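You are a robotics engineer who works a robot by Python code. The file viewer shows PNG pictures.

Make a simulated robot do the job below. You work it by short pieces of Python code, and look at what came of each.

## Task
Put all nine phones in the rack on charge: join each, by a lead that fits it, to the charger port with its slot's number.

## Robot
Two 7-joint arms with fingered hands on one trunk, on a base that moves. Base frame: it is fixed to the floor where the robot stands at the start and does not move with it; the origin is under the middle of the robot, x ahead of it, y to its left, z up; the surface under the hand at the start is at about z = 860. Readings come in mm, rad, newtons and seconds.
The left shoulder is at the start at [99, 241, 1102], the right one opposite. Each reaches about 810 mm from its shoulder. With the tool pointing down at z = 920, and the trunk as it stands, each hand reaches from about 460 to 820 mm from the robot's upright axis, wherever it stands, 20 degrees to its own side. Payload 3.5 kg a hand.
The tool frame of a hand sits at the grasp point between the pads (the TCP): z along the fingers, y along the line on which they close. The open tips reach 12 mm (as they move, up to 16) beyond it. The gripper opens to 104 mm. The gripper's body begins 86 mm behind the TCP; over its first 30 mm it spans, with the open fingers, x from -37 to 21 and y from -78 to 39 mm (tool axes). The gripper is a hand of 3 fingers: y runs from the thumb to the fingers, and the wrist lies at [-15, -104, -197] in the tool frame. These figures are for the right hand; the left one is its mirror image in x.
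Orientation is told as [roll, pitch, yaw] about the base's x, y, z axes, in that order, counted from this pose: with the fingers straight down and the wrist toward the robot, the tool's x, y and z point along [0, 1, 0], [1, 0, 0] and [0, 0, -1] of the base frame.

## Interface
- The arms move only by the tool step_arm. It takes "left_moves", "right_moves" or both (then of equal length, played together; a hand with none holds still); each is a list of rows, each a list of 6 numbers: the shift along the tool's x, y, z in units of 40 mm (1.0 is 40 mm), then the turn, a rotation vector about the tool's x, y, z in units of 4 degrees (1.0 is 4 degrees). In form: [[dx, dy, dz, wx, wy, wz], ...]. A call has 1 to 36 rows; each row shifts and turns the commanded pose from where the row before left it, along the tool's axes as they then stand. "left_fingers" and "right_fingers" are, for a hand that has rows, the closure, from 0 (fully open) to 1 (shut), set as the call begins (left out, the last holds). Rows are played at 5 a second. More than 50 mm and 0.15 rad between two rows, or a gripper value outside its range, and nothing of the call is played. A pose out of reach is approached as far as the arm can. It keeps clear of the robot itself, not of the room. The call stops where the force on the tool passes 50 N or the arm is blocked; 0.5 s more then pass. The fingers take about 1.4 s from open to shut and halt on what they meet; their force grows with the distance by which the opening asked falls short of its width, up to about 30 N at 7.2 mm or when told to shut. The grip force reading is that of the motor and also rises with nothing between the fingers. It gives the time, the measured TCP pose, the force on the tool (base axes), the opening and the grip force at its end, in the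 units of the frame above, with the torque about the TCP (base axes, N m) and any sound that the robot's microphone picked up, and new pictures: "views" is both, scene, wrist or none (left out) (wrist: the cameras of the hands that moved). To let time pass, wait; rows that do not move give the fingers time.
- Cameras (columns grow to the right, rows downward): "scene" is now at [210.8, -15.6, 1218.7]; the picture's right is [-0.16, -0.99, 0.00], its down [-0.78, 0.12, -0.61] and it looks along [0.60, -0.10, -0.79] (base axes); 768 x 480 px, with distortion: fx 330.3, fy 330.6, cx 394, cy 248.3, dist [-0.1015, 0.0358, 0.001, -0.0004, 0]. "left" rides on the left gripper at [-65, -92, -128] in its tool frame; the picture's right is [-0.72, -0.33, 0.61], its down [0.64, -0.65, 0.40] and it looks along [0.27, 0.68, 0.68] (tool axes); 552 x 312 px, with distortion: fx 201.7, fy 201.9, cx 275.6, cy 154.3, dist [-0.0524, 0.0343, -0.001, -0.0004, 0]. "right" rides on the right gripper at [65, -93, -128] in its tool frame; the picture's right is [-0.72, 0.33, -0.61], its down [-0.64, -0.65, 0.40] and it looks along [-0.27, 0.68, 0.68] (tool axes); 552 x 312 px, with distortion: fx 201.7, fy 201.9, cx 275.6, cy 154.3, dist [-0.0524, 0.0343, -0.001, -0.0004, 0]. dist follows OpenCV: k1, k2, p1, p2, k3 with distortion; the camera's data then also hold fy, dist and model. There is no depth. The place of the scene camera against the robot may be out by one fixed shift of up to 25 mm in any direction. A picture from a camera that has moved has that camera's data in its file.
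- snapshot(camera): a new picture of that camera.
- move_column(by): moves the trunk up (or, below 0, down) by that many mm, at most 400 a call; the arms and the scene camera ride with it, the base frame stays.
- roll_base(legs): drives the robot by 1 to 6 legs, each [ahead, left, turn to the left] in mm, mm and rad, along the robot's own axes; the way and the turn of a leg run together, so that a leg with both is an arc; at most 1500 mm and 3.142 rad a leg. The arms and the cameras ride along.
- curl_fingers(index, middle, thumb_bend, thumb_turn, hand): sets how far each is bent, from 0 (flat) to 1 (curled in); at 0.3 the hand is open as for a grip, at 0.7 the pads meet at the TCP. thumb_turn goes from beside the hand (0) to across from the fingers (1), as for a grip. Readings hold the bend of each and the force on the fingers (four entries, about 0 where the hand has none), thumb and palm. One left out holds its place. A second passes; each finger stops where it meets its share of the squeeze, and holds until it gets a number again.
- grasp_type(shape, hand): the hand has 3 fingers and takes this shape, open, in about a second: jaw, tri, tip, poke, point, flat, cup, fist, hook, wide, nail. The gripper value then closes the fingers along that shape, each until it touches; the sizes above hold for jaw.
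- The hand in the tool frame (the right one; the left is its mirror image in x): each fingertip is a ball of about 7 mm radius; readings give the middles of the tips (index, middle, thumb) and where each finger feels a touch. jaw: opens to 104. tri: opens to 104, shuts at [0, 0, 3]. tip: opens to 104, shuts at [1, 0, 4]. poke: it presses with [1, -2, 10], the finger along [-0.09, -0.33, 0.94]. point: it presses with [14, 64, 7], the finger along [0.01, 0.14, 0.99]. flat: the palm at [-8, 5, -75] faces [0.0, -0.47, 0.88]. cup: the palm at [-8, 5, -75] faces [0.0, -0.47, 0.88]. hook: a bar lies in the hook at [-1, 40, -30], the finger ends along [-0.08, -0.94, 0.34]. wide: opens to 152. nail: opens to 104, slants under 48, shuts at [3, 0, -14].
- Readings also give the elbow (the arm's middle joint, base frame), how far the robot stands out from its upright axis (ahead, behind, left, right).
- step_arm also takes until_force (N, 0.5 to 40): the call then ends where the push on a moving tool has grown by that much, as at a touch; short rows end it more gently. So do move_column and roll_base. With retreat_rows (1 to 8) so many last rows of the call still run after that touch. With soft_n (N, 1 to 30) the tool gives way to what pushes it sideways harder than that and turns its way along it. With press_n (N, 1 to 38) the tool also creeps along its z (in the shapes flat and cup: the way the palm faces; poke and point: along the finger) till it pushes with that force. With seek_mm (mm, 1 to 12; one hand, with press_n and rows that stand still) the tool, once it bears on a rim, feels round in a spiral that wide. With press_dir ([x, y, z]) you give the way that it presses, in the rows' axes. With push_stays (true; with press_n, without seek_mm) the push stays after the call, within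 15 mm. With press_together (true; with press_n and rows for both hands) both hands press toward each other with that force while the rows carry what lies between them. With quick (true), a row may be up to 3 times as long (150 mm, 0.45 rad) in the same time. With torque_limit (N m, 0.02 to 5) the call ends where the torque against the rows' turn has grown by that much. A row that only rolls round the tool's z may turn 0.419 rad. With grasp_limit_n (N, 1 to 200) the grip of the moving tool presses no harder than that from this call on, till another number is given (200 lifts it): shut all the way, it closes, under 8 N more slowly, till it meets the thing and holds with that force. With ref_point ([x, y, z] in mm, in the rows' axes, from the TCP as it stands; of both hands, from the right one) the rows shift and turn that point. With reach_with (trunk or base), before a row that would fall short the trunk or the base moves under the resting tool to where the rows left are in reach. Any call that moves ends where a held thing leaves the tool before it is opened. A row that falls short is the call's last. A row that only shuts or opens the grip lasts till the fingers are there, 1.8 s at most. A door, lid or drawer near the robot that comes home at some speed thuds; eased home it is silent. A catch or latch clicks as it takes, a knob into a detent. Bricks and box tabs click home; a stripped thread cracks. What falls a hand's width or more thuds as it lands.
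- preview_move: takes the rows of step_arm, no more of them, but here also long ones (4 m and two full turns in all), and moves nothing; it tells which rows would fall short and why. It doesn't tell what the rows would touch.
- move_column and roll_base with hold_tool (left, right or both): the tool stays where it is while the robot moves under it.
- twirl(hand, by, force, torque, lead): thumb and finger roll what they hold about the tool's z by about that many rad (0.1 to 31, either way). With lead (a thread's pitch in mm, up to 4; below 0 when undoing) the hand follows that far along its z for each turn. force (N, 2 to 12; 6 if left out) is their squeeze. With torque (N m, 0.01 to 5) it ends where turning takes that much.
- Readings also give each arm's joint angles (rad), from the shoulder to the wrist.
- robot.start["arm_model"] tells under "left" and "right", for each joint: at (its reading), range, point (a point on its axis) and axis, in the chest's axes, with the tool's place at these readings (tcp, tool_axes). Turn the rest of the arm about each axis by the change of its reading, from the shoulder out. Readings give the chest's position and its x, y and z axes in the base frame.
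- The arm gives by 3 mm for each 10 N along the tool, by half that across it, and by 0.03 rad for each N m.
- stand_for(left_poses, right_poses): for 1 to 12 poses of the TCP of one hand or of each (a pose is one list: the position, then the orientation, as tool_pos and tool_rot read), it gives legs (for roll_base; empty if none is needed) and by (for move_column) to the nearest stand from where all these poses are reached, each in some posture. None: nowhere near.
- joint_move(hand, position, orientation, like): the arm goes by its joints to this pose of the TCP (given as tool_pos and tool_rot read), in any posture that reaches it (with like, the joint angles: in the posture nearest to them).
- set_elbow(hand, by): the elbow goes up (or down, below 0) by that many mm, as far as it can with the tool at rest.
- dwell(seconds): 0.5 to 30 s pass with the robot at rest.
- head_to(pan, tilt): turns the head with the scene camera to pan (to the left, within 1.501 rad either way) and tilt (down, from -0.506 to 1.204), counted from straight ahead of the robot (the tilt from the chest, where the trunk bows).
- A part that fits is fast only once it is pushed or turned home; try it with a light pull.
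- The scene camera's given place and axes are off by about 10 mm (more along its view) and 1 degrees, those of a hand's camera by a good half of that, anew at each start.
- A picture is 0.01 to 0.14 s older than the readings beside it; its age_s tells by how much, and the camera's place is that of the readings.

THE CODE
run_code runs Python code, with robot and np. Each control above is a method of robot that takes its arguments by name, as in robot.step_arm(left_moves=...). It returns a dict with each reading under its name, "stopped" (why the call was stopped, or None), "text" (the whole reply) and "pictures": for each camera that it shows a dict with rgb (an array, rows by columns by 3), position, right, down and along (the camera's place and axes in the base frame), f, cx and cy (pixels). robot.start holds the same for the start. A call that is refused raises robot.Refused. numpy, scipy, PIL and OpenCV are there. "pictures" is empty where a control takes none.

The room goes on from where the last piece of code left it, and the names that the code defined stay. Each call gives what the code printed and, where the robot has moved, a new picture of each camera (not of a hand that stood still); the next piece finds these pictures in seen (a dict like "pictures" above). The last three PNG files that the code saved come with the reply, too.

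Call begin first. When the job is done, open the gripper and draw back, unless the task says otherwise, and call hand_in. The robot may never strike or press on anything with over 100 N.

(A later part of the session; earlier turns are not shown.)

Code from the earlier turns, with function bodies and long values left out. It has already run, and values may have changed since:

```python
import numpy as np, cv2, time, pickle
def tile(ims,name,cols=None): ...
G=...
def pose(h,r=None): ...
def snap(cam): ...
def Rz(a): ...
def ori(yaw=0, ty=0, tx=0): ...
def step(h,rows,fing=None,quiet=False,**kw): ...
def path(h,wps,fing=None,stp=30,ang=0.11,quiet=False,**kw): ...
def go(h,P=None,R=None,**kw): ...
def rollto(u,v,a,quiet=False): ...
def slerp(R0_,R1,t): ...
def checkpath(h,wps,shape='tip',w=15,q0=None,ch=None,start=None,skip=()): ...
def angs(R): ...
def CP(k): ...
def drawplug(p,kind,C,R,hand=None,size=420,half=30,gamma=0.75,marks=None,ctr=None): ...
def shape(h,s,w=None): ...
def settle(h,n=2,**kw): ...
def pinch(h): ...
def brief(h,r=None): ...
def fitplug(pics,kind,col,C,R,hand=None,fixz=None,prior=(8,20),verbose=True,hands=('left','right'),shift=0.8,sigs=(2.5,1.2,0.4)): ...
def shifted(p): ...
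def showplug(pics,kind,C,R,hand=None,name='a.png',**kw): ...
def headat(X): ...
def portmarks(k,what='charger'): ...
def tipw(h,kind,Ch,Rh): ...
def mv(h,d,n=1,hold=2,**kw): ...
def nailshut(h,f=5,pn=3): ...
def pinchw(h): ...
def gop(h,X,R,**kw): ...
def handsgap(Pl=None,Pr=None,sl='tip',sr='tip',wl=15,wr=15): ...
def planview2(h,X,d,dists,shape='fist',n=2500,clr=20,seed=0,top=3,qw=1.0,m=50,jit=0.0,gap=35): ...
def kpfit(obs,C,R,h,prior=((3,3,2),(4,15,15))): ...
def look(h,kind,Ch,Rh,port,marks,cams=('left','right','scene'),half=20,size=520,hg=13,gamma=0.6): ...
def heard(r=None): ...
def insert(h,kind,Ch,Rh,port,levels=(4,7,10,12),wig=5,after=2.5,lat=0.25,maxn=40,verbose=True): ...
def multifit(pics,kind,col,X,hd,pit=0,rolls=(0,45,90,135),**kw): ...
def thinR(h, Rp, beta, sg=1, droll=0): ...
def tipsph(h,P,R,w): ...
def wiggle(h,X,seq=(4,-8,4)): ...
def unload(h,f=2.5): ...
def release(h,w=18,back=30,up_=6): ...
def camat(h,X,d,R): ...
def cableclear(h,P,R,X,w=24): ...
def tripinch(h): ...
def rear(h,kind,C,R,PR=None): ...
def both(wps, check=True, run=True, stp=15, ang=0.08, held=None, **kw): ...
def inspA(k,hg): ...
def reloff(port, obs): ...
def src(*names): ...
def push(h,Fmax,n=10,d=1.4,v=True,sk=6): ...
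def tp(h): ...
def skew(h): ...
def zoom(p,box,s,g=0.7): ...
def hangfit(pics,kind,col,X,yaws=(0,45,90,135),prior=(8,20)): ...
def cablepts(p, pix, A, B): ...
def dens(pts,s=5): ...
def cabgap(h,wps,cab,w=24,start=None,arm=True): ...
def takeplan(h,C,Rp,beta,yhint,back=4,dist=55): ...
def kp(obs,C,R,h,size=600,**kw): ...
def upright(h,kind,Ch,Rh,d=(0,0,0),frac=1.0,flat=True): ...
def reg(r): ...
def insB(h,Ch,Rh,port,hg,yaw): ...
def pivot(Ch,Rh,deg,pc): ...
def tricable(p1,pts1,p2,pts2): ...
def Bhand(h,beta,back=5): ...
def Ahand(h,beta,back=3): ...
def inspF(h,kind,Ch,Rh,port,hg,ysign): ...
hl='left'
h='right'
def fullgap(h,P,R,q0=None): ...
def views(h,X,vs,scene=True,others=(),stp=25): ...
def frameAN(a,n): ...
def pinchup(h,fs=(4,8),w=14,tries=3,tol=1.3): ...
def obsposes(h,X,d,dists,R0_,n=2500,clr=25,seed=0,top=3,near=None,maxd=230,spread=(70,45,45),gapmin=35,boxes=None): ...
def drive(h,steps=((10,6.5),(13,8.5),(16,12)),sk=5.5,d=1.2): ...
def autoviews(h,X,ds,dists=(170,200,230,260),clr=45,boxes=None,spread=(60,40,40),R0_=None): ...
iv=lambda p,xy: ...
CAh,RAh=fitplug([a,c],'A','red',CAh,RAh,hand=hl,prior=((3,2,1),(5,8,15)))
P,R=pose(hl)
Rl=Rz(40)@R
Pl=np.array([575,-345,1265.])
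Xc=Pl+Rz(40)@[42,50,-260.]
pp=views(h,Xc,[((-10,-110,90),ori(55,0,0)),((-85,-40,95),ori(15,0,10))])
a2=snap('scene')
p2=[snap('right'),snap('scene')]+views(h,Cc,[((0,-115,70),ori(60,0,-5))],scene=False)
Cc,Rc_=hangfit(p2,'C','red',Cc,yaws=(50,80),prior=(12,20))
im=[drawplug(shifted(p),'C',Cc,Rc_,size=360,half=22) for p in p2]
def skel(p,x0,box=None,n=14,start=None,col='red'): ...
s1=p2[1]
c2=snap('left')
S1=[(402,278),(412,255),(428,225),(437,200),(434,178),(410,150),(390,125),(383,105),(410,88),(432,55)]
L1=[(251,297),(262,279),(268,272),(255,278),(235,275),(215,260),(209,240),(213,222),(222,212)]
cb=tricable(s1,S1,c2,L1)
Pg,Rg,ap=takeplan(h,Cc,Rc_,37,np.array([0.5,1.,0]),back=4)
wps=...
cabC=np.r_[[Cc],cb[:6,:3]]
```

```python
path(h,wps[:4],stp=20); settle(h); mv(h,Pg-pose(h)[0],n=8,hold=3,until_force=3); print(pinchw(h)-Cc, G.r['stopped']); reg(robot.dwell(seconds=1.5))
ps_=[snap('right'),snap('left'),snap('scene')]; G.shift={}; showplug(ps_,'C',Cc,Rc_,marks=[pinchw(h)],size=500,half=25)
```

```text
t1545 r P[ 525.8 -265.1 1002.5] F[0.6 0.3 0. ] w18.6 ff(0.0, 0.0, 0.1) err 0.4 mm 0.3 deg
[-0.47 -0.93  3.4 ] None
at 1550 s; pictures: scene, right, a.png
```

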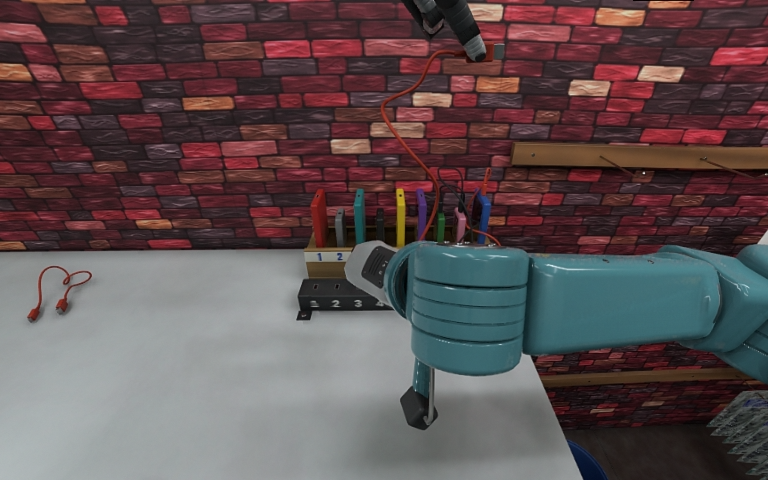

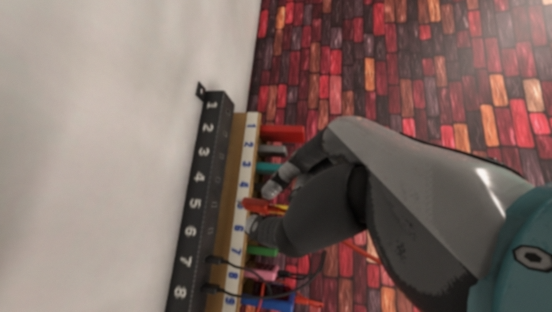

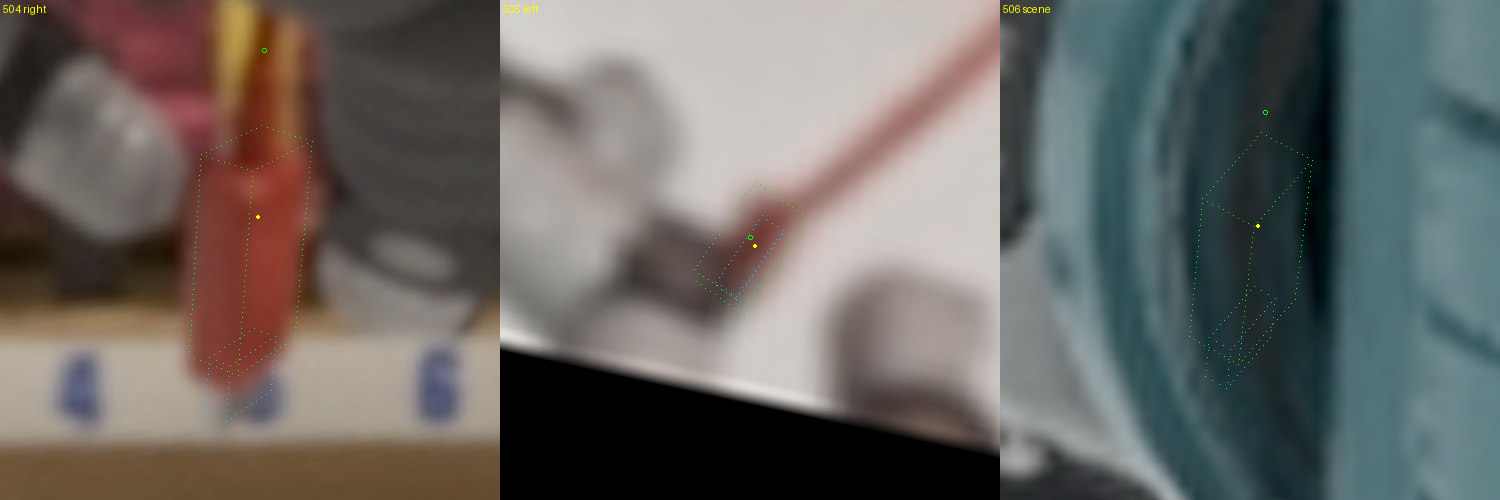

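```python
mv(h,(0,0,-0.8)); pinchup(h,(4,7,10),tol=1.8)
P,R=pose(h); CCh=R.T@(Cc-[0,0,1]-P); RCh=R.T@Rc_; CCh[1]=pinch(h)[1]
ps_=[snap('right'),snap('left')]; G.shift={}; showplug(ps_,'C',CCh,RCh,h,marks=[pinchw(h)],size=500,half=25)
port=CP(6); Ph,Rh_=inspF(hl,'A',CAh,RAh,port,25,-1); print(Ph,angs(Rh_))
Rr2=ori(80,-35,0)
wps=[(((560,-270,1230),ori(-10,-20,0)),((600,-400,1030),ori(65,-38,0))),(((560,-240,1100),ori(-50,15,0)),((680,-430,1110),Rr2)),(((620,-300,1000),slerp(ori(-50,15,0),Rh_,0.7)),((740,-400,1150),Rr2)),((Ph,Rh_),((760,-370,1140),Rr2))]
both(wps,run=False)
```

```text
right tip [0.69, 0.97, 0.7, 1.0] [[0.8, 5.3, 4.1], [-9.2, -3.1, -54.8], [-0.1, -6.4, 3.0]] 0.0 [4.4, 4.4] [[1.7, 4.2, 4.4], None, [0.2, -2.6, 3.9]]
right tip [0.7, 1.0, 0.7, 1.0] [[1.8, 5.1, 4.5], [-9.5, -3.6, -58.7], [-0.1, -6.4, 3.0]] 0.0 [7.1, 7.3] [[2.1, 4.1, 4.0], None, [-0.3, -3.2, 3.8]]
right tip [0.69, 1.0, 0.7, 1.0] [[1.8, 5.1, 4.5], [-9.5, -3.6, -58.7], [-0.5, -5.0, 2.6]] 0.0 [9.8, 9.8] [[1.6, 4.3, 4.0], None, [-0.3, -3.2, 3.4]]
[ 697.55 -338.13  948.97] [-76.31  44.51 -13.54]
{'gap': 92.4, 'len': 248, 'err': 0.1, 'clr': (49.3, 'charger', 36, 'left')}
at 1554 s; pictures: scene, right, a.png
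```

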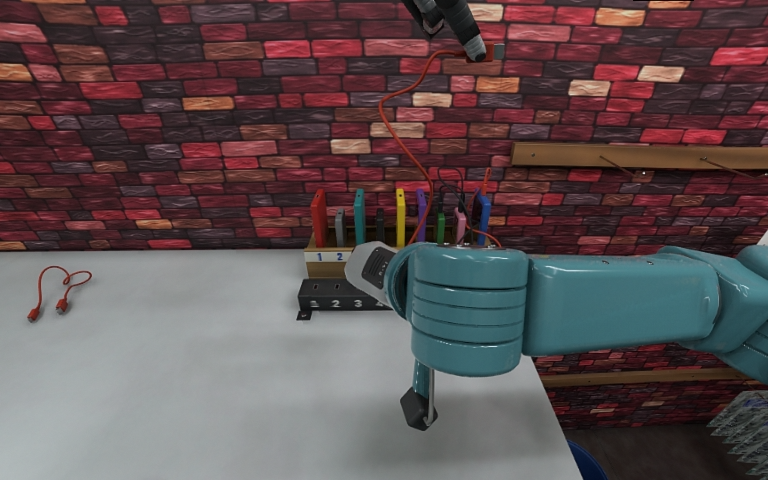

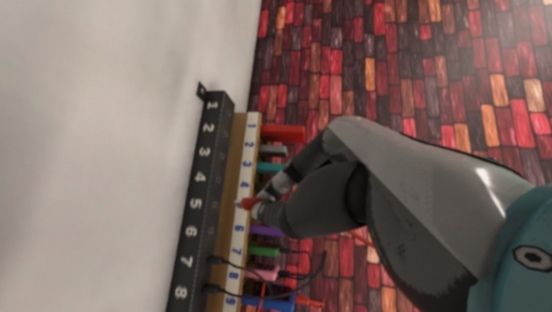

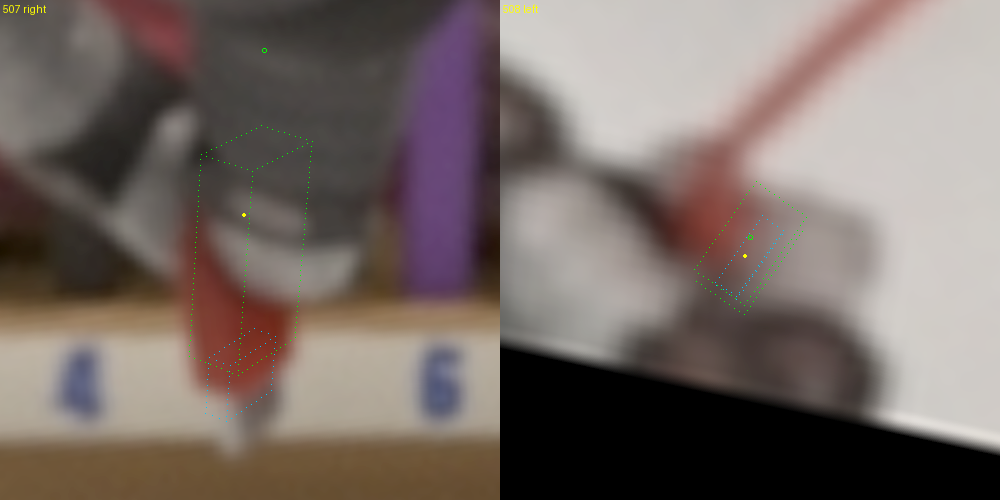

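```python
last=None
for p in G.pics[:230]:
    t=p['tips']['right']; dd=round(float(np.linalg.norm(t[0]-t[2])),1)
    if dd<21 and dd!=last: print(p['id'],dd,p['tools']['right'][0].round(0),end=' | ')
    last=dd
step(h,[[0]*6]*3,fing=1.0,grasp_limit_n=5,quiet=True); tp(h)
ps_=[snap('right'),snap('left')]; G.shift={}; showplug(ps_,None,pinchw(h),None,size=600,half=30,gamma=0.6)
```

```text
102 13.2 [ 639. -281.  885.] | 104 9.7 [ 615. -350.  930.] | 114 11.6 [ 608. -254.  877.] | 121 19.9 [ 614. -285.  891.] | 123 17.1 [ 603. -319.  964.] | 125 16.5 [ 600. -338.  992.] | 128 16.8 [ 806. -444. 1063.] | 140 13.3 [ 800. -441. 1038.] | 143 14.4 [ 805. -446. 1042.] | 146 14.3 [ 802. -446. 1041.] | 149 16.5 [ 802. -448. 1049.] | 152 16.0 [ 803. -446. 1037.] | 155 14.5 [ 617. -273.  896.] | 168 19.8 [ 606. -273.  882.] | 170 18.4 [ 602. -322.  952.] | 175 15.1 [ 641. -402. 1029.] | 176 16.3 [ 799. -447. 1056.] | 180 14.1 [ 799. -448. 1042.] | 183 14.8 [ 798. -446. 1037.] | 186 14.7 [ 799. -446. 1037.] | 218 15.9 [ 501. -353. 1053.] | 228 10.7 [ 532. -302. 1006.] | right tip [0.69, 1.0, 0.7, 1.0] [[0.8, 5.3, 4.2], [-9.5, -3.6, -58.7], [0.6, -6.0, 2.6]] 0.0 [5.8, 5.7] [[1.4, 3.7, 3.7], None, [0.7, -2.3, 3.5]]
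at 1555 s; pictures: scene, a.png
```

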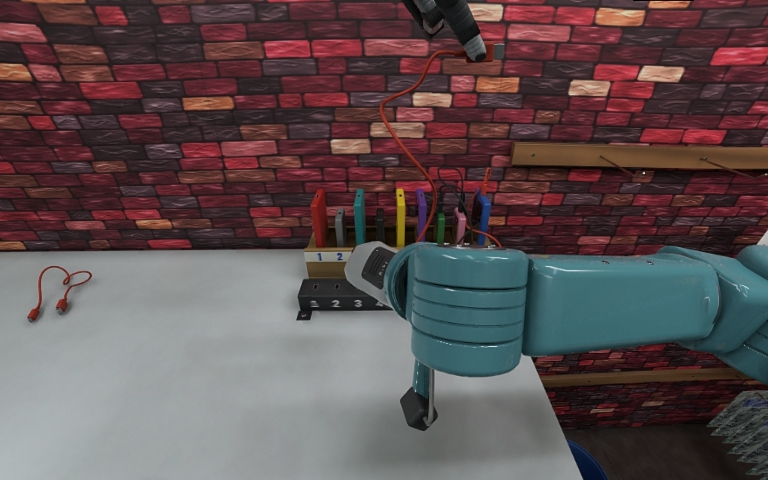

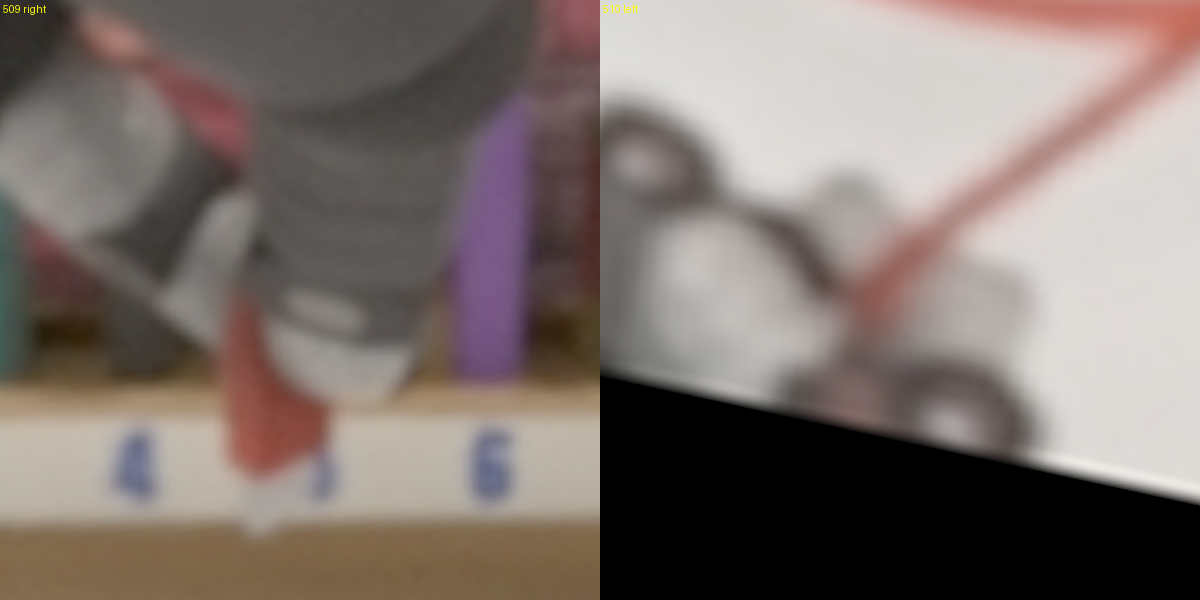

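```python
step(h,[[0]*6]*2,fing=1-17/103.,grasp_limit_n=4,quiet=True); reg(robot.dwell(seconds=4)); tp(h)
q1=[snap('right'),snap('left')]
C2,R2=fitplug(q1,'C','red',Cc,Rc_,prior=(3,8)); print(R2.T@(pinchw(h)-C2))
showplug(q1,'C',C2,R2,marks=[pinchw(h)],size=600,half=25)
```

```text
right tip [0.62, 0.93, 0.63, 1.0] [[-0.7, 16.7, 4.3], [-9.4, -4.0, -46.8], [0.0, -17.1, 3.6]] 17.7 [0.0, 0.0] None
fit C [ 576.1 -288.6  996.3] angs [39.  80.8 -2.5] cost 172.6 sh [-0.  -1.3  1.3 -0.8]
[-3.    2.27 -1.23]
at 1561 s; pictures: scene, right, a.png
```

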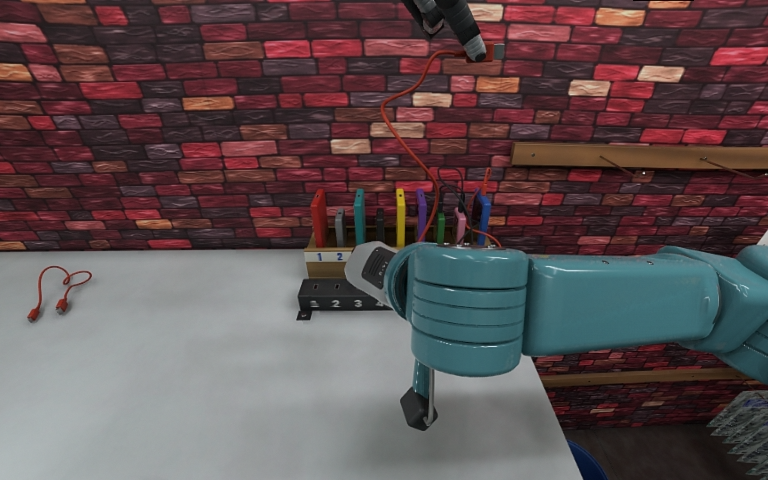

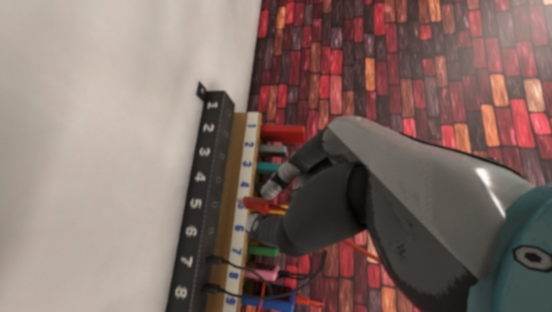

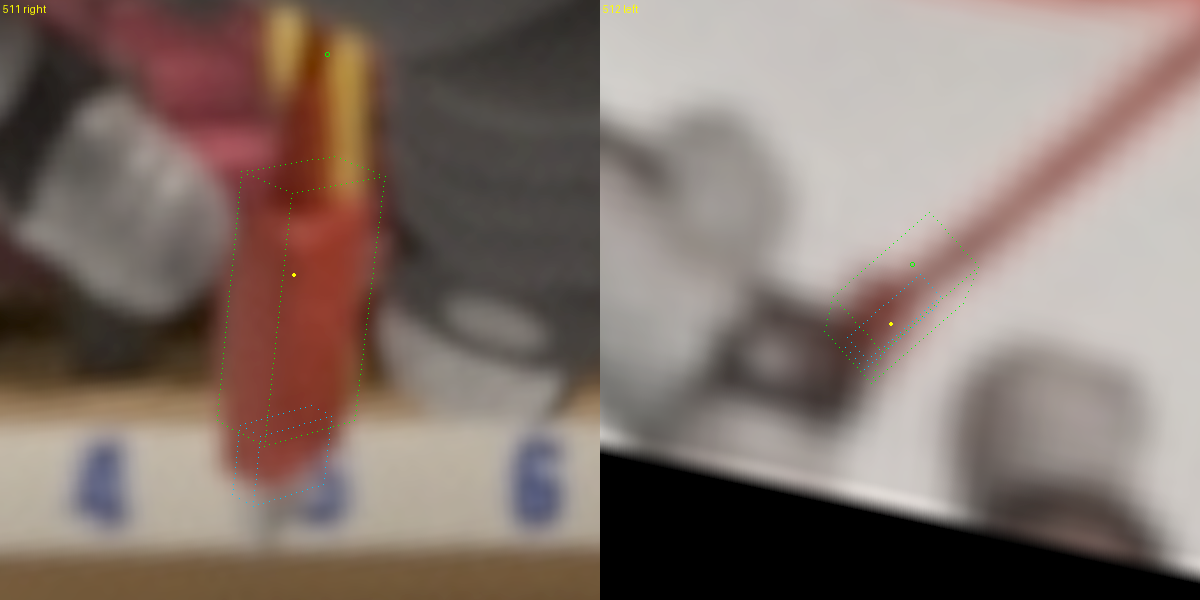

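```python
mv(h,(0.3,0,-2.2))
for w in (11,7,3):
    step(h,[[0]*6]*2,fing=1-w/103.,grasp_limit_n=4,quiet=True); tp(h)
step(h,[[0]*6]*3,fing=1.0,grasp_limit_n=4,quiet=True); tp(h)
step(h,[[0]*6]*3,fing=1.0,grasp_limit_n=8,quiet=True); tp(h)
ps_=[snap('right'),snap('left')]; G.shift={}; showplug(ps_,None,pinchw(h),None,size=600,half=30,gamma=0.6)
```

```text
right tip [0.64, 0.93, 0.66, 1.0] [[1.0, 12.4, 4.4], [-9.3, -3.8, -48.0], [-0.2, -14.3, 2.7]] 9.5 [0.0, 0.0] None
right tip [0.69, 0.96, 0.67, 1.0] [[0.5, 9.0, 2.5], [-9.0, -3.0, -52.0], [0.0, -9.0, 1.9]] 9.0 [2.1, 2.1] [[0.3, 3.1, 2.8], None, [1.1, -4.2, 2.4]]
right tip [0.69, 0.98, 0.67, 1.0] [[0.5, 9.0, 2.5], [-8.1, -2.8, -54.1], [0.0, -9.0, 1.9]] 9.0 [2.2, 2.1] [[1.2, 3.3, 3.4], None, [0.7, -4.7, 1.6]]
right tip [0.69, 0.98, 0.67, 1.0] [[0.5, 9.0, 2.5], [-8.1, -2.8, -54.1], [0.0, -9.0, 1.9]] 9.0 [2.1, 2.0] [[1.5, 2.7, 3.7], None, [1.0, -3.7, 2.4]]
right tip [0.69, 1.0, 0.67, 1.0] [[0.5, 9.0, 2.5], [-8.2, -1.9, -58.4], [0.0, -9.4, 1.6]] 7.7 [5.9, 5.9] [[0.7, 4.1, 3.1], None, [1.1, -3.3, 2.0]]
at 1566 s; pictures: scene, right, a.png
```

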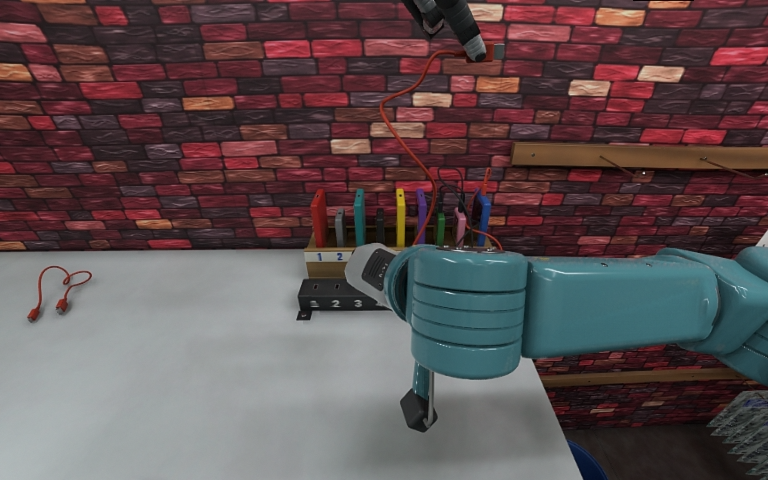

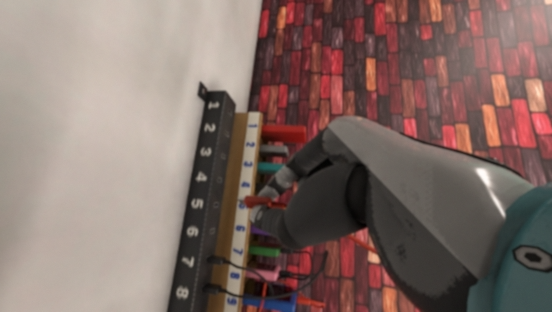

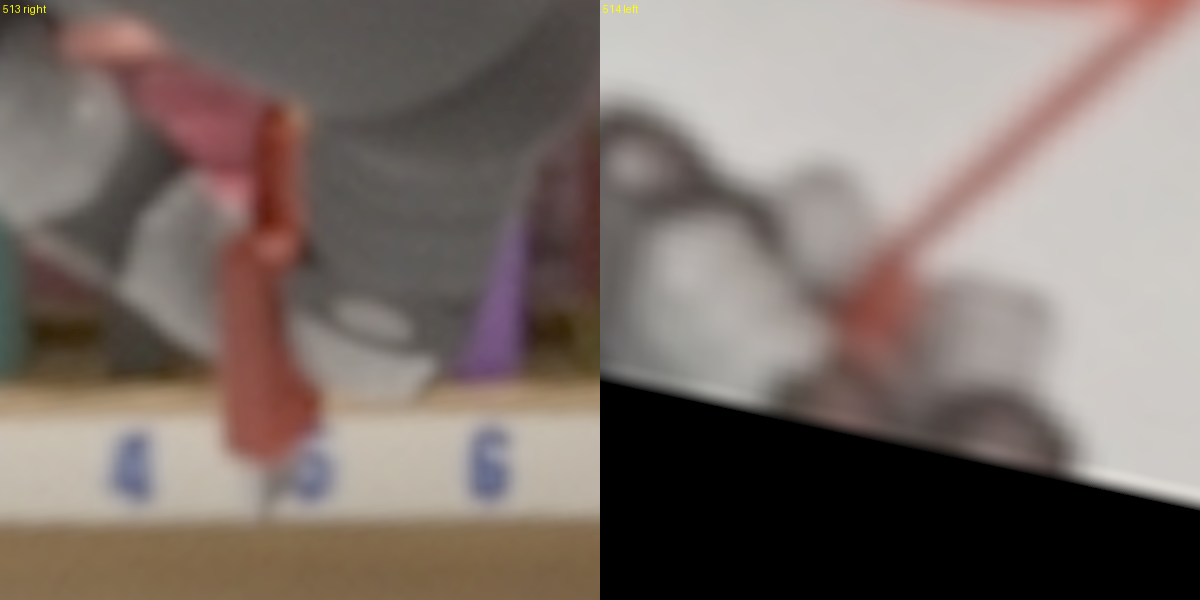

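```python
def pinchup(h,fs=(4,8),ws=(11,7,3)):
    for w in ws:
        step(h,[[0]*6]*2,fing=1-w/103.,grasp_limit_n=fs[0],quiet=True)
    for f in fs:
        step(h,[[0]*6]*3,fing=1.0,grasp_limit_n=f,quiet=True); tp(h)
        if abs(skew(h))>2.6 and f>fs[0]: print('skewing'); break
step(h,[[0]*6]*3,fing=1.0,grasp_limit_n=12,quiet=True); tp(h)
P,R=pose(h); CCh=R.T@(Cc-[0,0,2.5]-P); RCh=R.T@Rc_; CCh[1]=pinch(h)[1]
Ph,Rh_=inspF(hl,'A',CAh,RAh,port,25,-1); Rr2=ori(80,-35,0)
wps=[(((560,-270,1230),ori(-10,-20,0)),((600,-400,1030),ori(65,-38,0))),(((560,-240,1100),ori(-50,15,0)),((680,-430,1110),Rr2)),(((620,-300,1000),slerp(ori(-50,15,0),Rh_,0.7)),((740,-400,1150),Rr2)),((Ph,Rh_),((760,-370,1140),Rr2))]
both(wps[:3],stp=12,ang=0.06); tp(h); tp(hl); headat((680,-340,1030))
ps_=[snap('scene'),snap('left'),snap('right')]; G.shift={}
tile([drawplug(p,'A',CAh,RAh,hl,size=400,half=25) for p in ps_[:2]]+[drawplug(p,'C',CCh,RCh,h,size=400,half=25) for p in (ps_[0],ps_[2])],'a.png',4)
```

```text
right tip [0.69, 1.0, 0.68, 1.0] [[0.8, 7.8, 2.9], [-8.2, -1.9, -58.4], [0.2, -8.5, 2.4]] 7.4 [9.6, 9.6] [[1.3, 3.7, 3.1], None, [0.9, -3.1, 1.5]]
{'gap': 92.3, 'len': 254, 'err': 0, 'clr': (114.4, 'phones', 28, 'right')}
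t1576 l P[ 620.3 -297.3  997.7] F[0.6 0.5 0.8] w0.0 ff(11.1, 0.0, 11.3) err 3.6
t1576 r P[ 739.  -401.  1149.9] F[-0.2 -0.5 -0.1] w7.4 ff(9.7, 0.1, 9.7) err 1.4
right tip [0.69, 1.0, 0.68, 1.0] [[0.8, 7.8, 2.9], [-8.2, -1.9, -58.4], [0.2, -8.5, 2.4]] 7.4 [9.7, 9.7] [[0.6, 3.8, 2.5], None, [0.9, -3.3, 1.6]]
left tip [0.67, 1.0, 0.68, 1.0] [[-5.3, 6.5, 5.4], [8.0, -1.4, -57.8], [-1.8, -10.8, 3.5]] 0.0 [11.1, 11.3] [[-4.5, 2.2, 5.3], None, [-3.6, -6.8, 3.8]]
at 1579 s; pictures: scene, right, left, a.png
```

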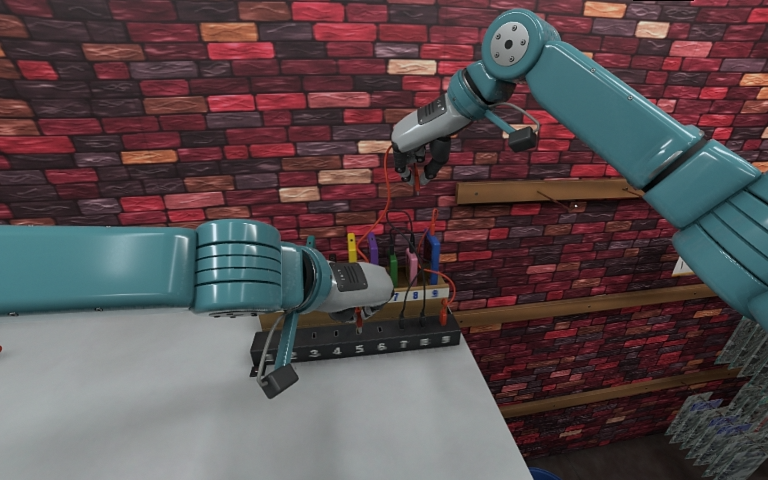

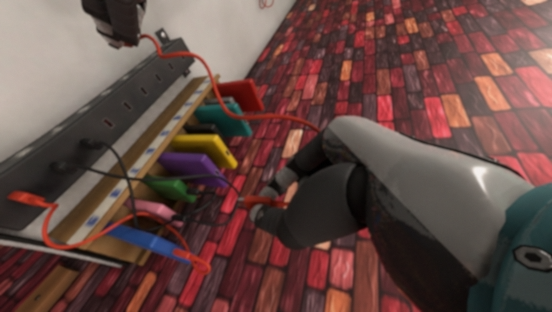

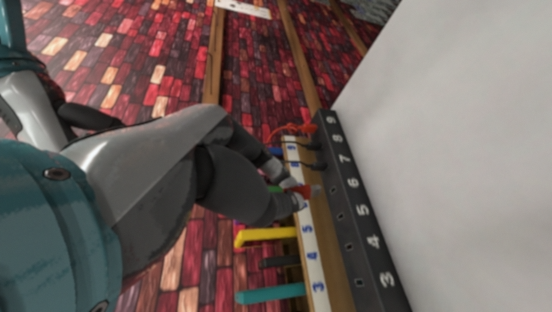

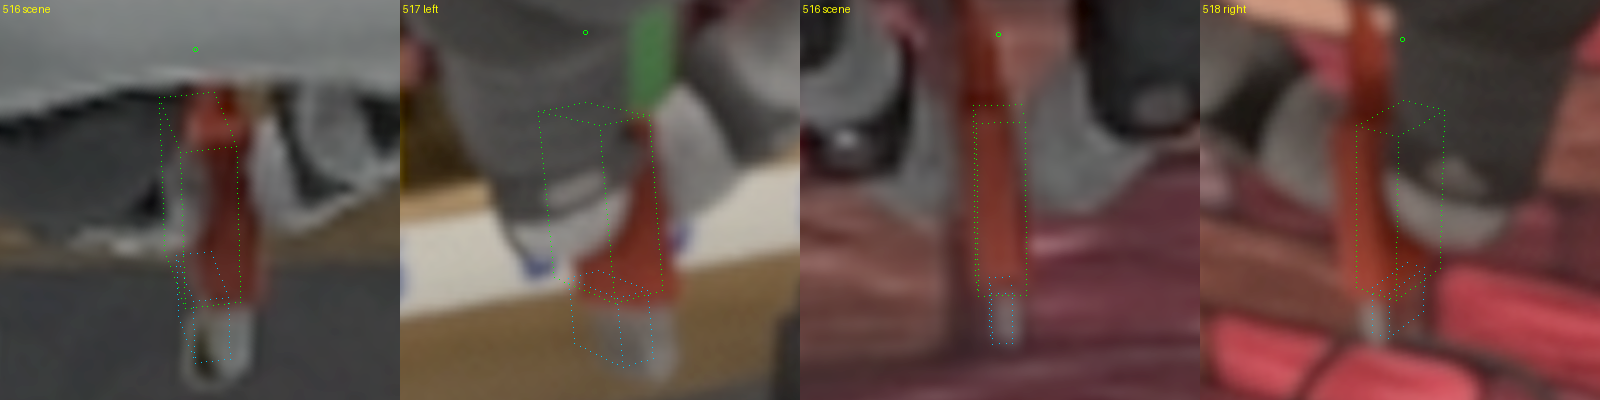

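```python
C0=CAh.copy(); C0+=np.array([-1.5,1.8,0.]); CAh,RAh=fitplug(ps_[:2],'A','red',C0,RAh,hand=hl,prior=((3,3,3),(10,10,15))); im=[drawplug(shifted(p),'A',CAh,RAh,hl,size=400,half=25) for p in ps_[:2]]; tile(im,'b.png',2)
Ph,Rh_=inspF(hl,'A',CAh,RAh,port,14,-1); print(angs(Rh_),RAh.T@(pinch(hl)-CAh))
both([((Ph+[0,0,25],Rh_),((760,-370,1140),Rr2))],stp=12,ang=0.06); go(hl,Ph,Rh_,stp=6); settle(hl); headat(port+[0,0,40])
ps_=look(hl,'A',CAh,RAh,port,portmarks(6),cams=('left','scene','right'),half=25,size=520,hg=15)
```

```text
fit A [-4.4 -2.4 11.2] axis ([-0.867, -0.178, 0.465], [-0.48, 0.07, -0.87]) cost 137.9 sh [ 0.2 -1.   1.  -0.1]
[-75.92  60.11 -20.97] [-3.88  5.47  0.9 ]
{'gap': 147.4, 'len': 209, 'err': 0.4, 'clr': (61.8, 'charger', 36, 'left')}
t1585 l P[ 690.2 -333.1  965.1] F[0.6 0.6 0.3] w0.0 ff(11.1, 0.0, 11.1) err 2.6
t1585 r P[ 760.3 -370.3 1139.3] F[0.  0.  0.1] w7.4 ff(9.7, 0.0, 9.8) err 0.9
t1587 l P[ 694.4 -335.4  941.5] F[-0.1 -0.1  0.5] w0.0 ff(11.1, 0.0, 11.2) err 2.8 mm 0.2 deg
ids [520, 521, 522] tip-port [ 2.02 -0.75 15.49]
at 1589 s; pictures: scene, right, left, b.png, a.png
```

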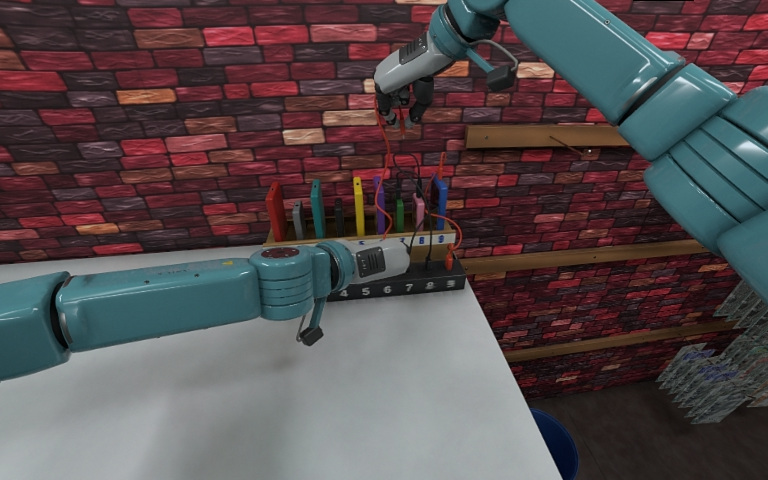

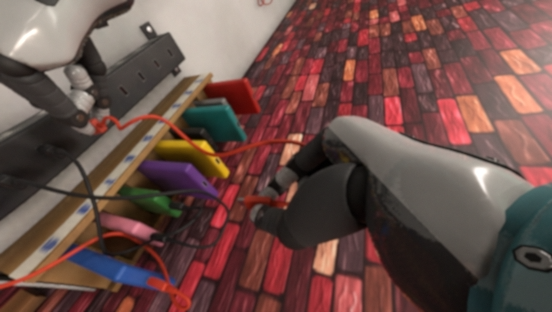

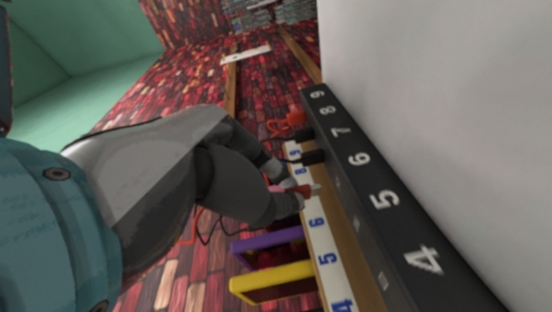

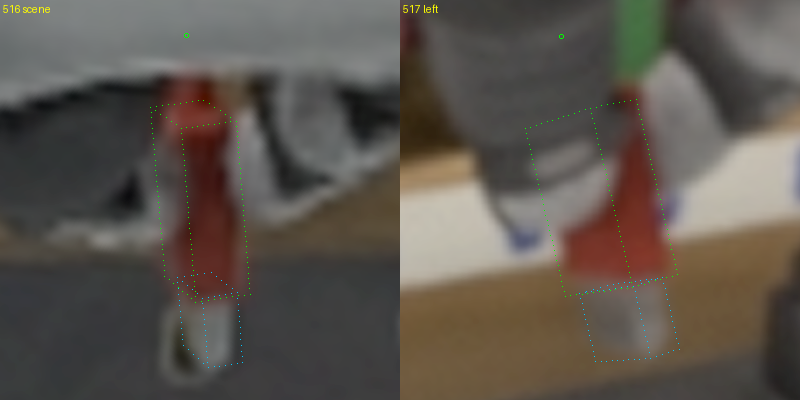

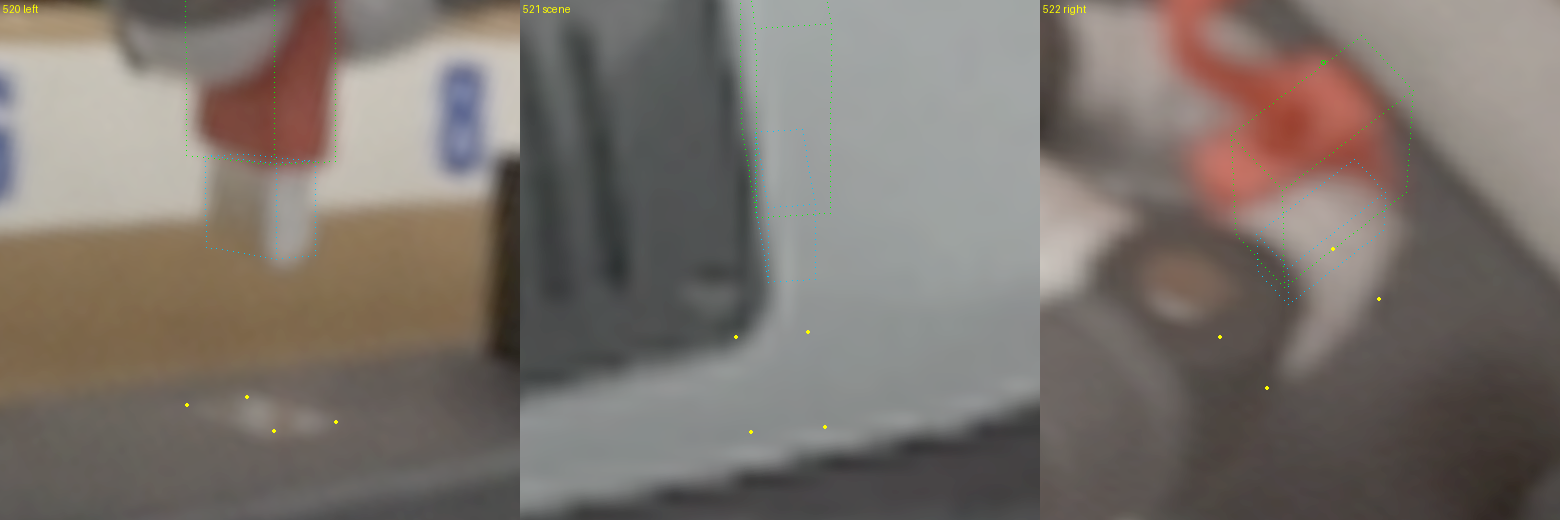

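```python
def kpw(obs,C,R,h,size,**kw):
    # points given as (along the plug, toward the wall, toward the left) for a plug held about upright and square to the slot
    W=pose(h)[1]@R; sy=np.sign(W[0,1]); sz=np.sign(W[1,2])
    return kp([(p,xy,(m[0],m[1]*sy,m[2]*sz)) for p,xy,m in obs],C,R,h,size=size,**kw)
L,S,Rr=ps_
obs=[(L,(288,266),(20,-6,0)),(L,(292,170),(11,-6,0)),(L,(199,140),(11,7.1,3.2)),(L,(330,163),(11,-7.1,-3.2)),(L,(207,243),(20,5.8,2.1)),(L,(336,20),(-2,-7.1,-3.2)),
(Rr,(1283,133),(-11,0,0)),(Rr,(1203,182),(-11,-7.5,0)),(Rr,(1345,72),(-11,7.5,0))]
CAh,RAh=kpw(obs,CAh,RAh,hl,520,prior=((3,3,2),(8,10,10))); print(tipw(hl,'A',CAh,RAh)-port,RAh.T@(pinch(hl)-CAh))
e=tipw(hl,'A',CAh,RAh)-port; upright(hl,'A',CAh,RAh,d=(-e[0],-e[1],7-e[2])); print(brief(hl),angs(pose(hl)[1]))
ps_=look(hl,'A',CAh,RAh,port,portmarks(6),cams=('left','scene','right'),half=25,size=520,hg=15)
```

```text
kp change [-0.4  3.   1.2  3.5  0.4 -5.6] rms 0.31 C [-5.3 -3.2  8.2] a [-0.817, -0.175, 0.55]
world axes [[0.098, -0.012, -0.995], [-0.993, 0.062, -0.099], [0.063, 0.998, -0.005]]
[ 1.02  0.22 15.97] [-3.72  2.14 -0.43]
turn [0.5 5.7 3.6]
t1590 l P[ 696.4 -335.7  933.2] F[-0.1 -0.7 -0.3] w0.0 ff(11.2, 0.0, 11.2) [-75.55  54.81 -16.77]
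ids [523, 524, 525] tip-port [0.09 0.65 7.27]
at 1590 s; pictures: scene, left, a.png
```

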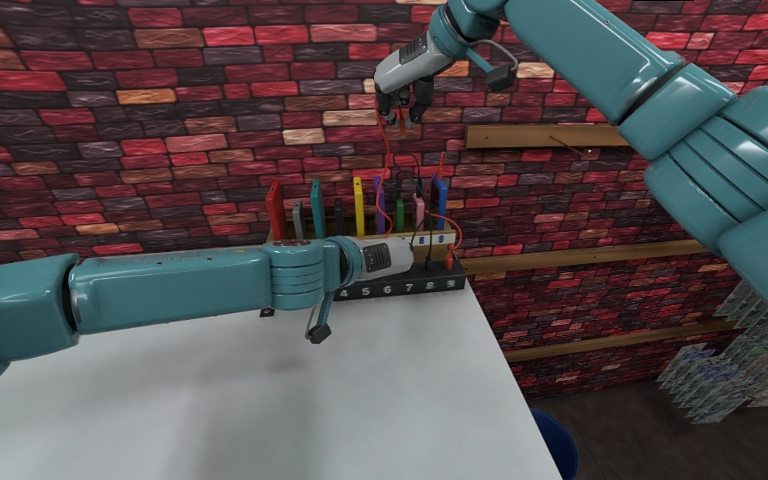

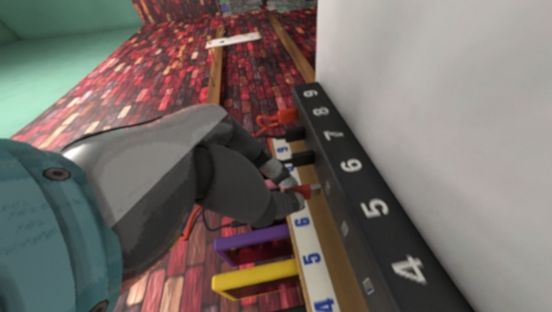

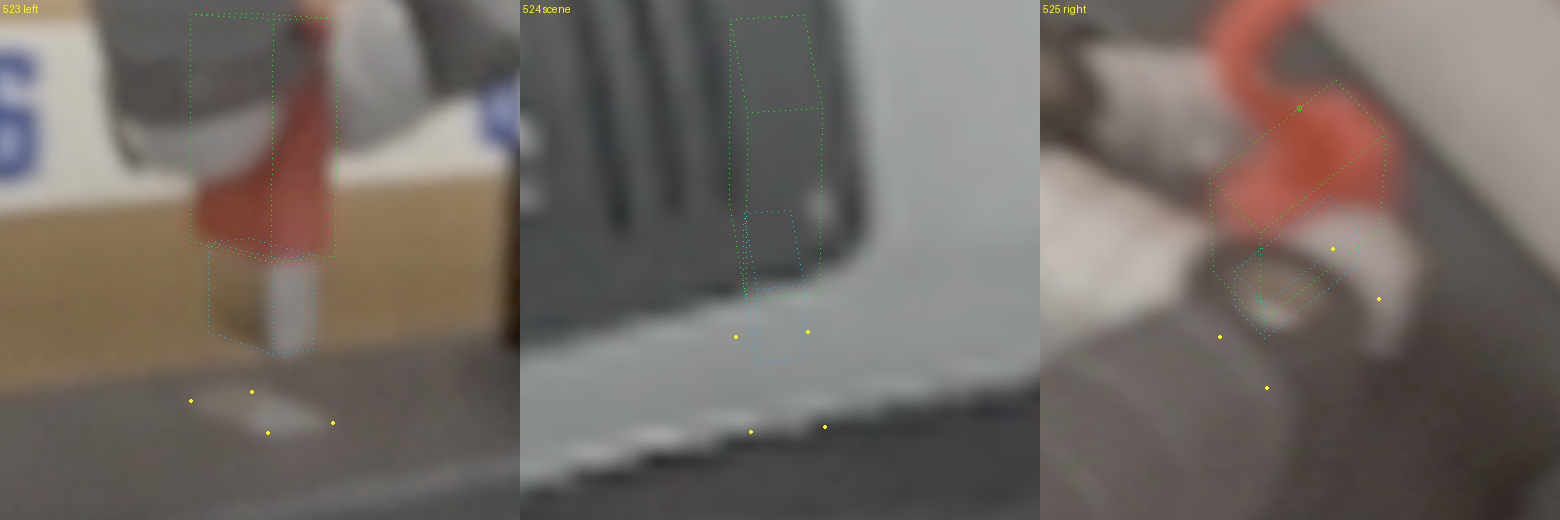

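```python
def enter(h,port,hg,seq=(3,-6,3),F=4.5):
    if hg>2.5: mv(h,(0,0,-(hg-2)),n=2)
    ok=push(h,F,n=8,d=1.1,sk=6.5)
    return ok or wiggle(h,port,seq=seq)
ok=enter(hl,port,7.3)
ps_=look(hl,'A',CAh,RAh,port,portmarks(6),cams=('left','right'),half=22,size=520,hg=12)
```

```text
z926.0 F(0.2,0.6,-0.2) sk(3.5,-1.9) | z925.9 F(0.2,-0.3,1.4) sk(5.0,-3.1) | z926.2 F(-1.3,-0.3,2.8) sk(5.0,-3.1) | z924.2 F(-0.5,-0.0,4.4) sk(5.0,-3.1) | z924.1 F(-1.0,0.0,6.0) sk(5.0,-3.1) grip [11.2, 12.2] 
w+3 z923.8 F(-1.1,-0.4,4.7) | w-6 z924.0 F(-0.7,0.2,3.4) | w+3 z923.2 F(-1.5,-0.3,5.1)
ids [526, 527] tip-port [-1.08 -1.3  -2.73]
at 1599 s; pictures: scene, left, a.png
```

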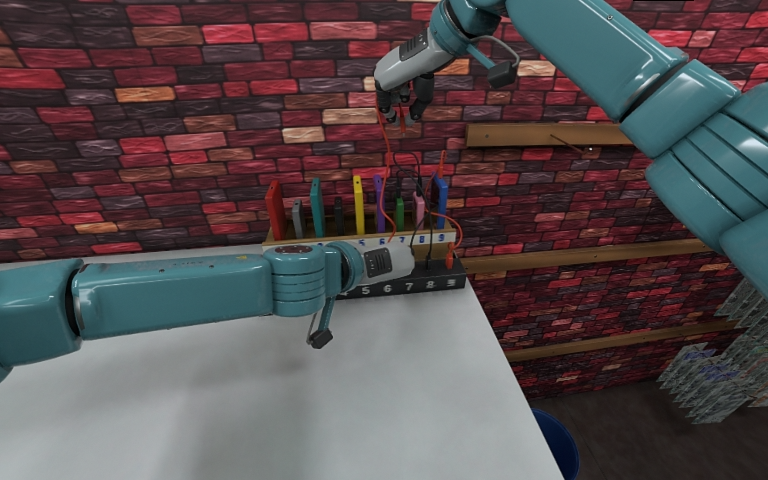

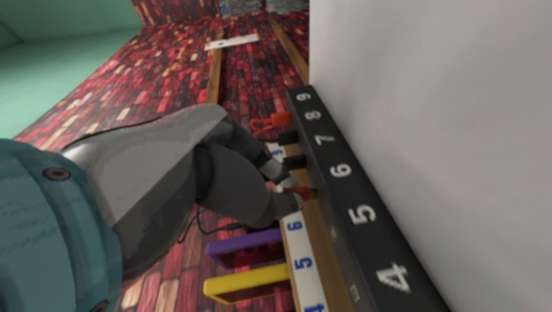

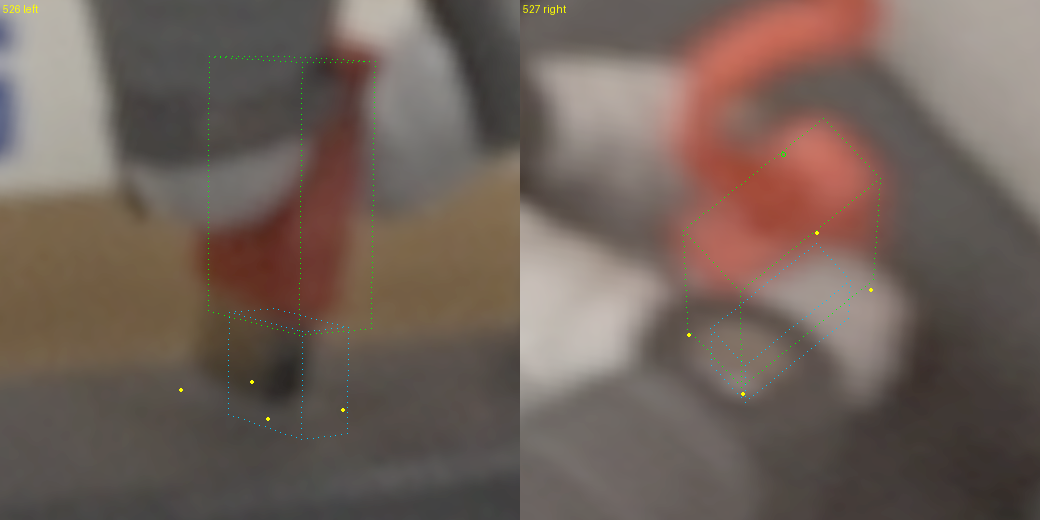

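```python
L,Rr=ps_
obs=[(L,(283,400),(18.5,-6,0)),(L,(292,322),(11,-6,0)),(L,(192,280),(11,7.1,3.2)),(L,(333,318),(11,-7.1,-3.2)),(L,(380,55),(-11,-7.1,-3.2)),(L,(358,160),(-2,-7.1,-3.2)),
(Rr,(775,200),(-11,0,0)),(Rr,(700,255),(-11,-7.5,0)),(Rr,(845,143),(-11,7.5,0))]
CAh,RAh=kpw(obs,CAh,RAh,hl,520,prior=((3,3,2),(8,10,10))); print(tipw(hl,'A',CAh,RAh)-port,RAh.T@(pinch(hl)-CAh))
mv(hl,(0,0,1.0)); upright(hl,'A',CAh,RAh,frac=0.9,d=(-0.3,-0.3,0)); tp(hl); print(brief(hl))
ok=push(hl,5,n=4,d=1.1,sk=7) or wiggle(hl,port,seq=(3,-6,3))
ps_=look(hl,'A',CAh,RAh,port,portmarks(6),cams=('left','right'),half=22,size=520,hg=12)
```

```text
kp change [-1.7 -0.1  1.1  2.5 -6.1 -5.2] rms 0.18 C [-3.7 -4.   7.3] a [-0.742, -0.276, 0.611]
world axes [[0.093, 0.113, -0.989], [-0.995, 0.046, -0.088], [0.036, 0.993, 0.116]]
[ 0.89  1.84 -0.79] [-3.21  2.02 -0.84]
turn [-5.7  4.7  2.1]
left tip [0.67, 1.0, 0.68, 1.0] [[-5.3, 6.5, 5.4], [8.0, -1.4, -57.8], [-0.3, -11.3, 2.3]] 0.0 [11.8, 11.7] [[-4.0, 1.7, 4.9], None, [-1.6, -5.8, 4.5]]
t1601 l P[ 697.5 -334.5  925.3] F[-1.   0.   4.3] w0.0 ff(11.8, 0.1, 11.7)
z925.1 F(-0.6,0.6,4.8) sk(5.0,-3.1) | z924.8 F(-1.1,-0.6,6.4) sk(5.0,-3.1) grip [12.0, 11.9] 
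w+3 z923.8 F(-1.0,0.7,6.1) | w-6 z923.9 F(-0.7,0.9,5.1) | w+3 z923.7 F(-1.7,0.8,5.9)
ids [528, 529] tip-port [-0.5   2.17 -1.03]
at 1606 s; pictures: scene, left, a.png
```

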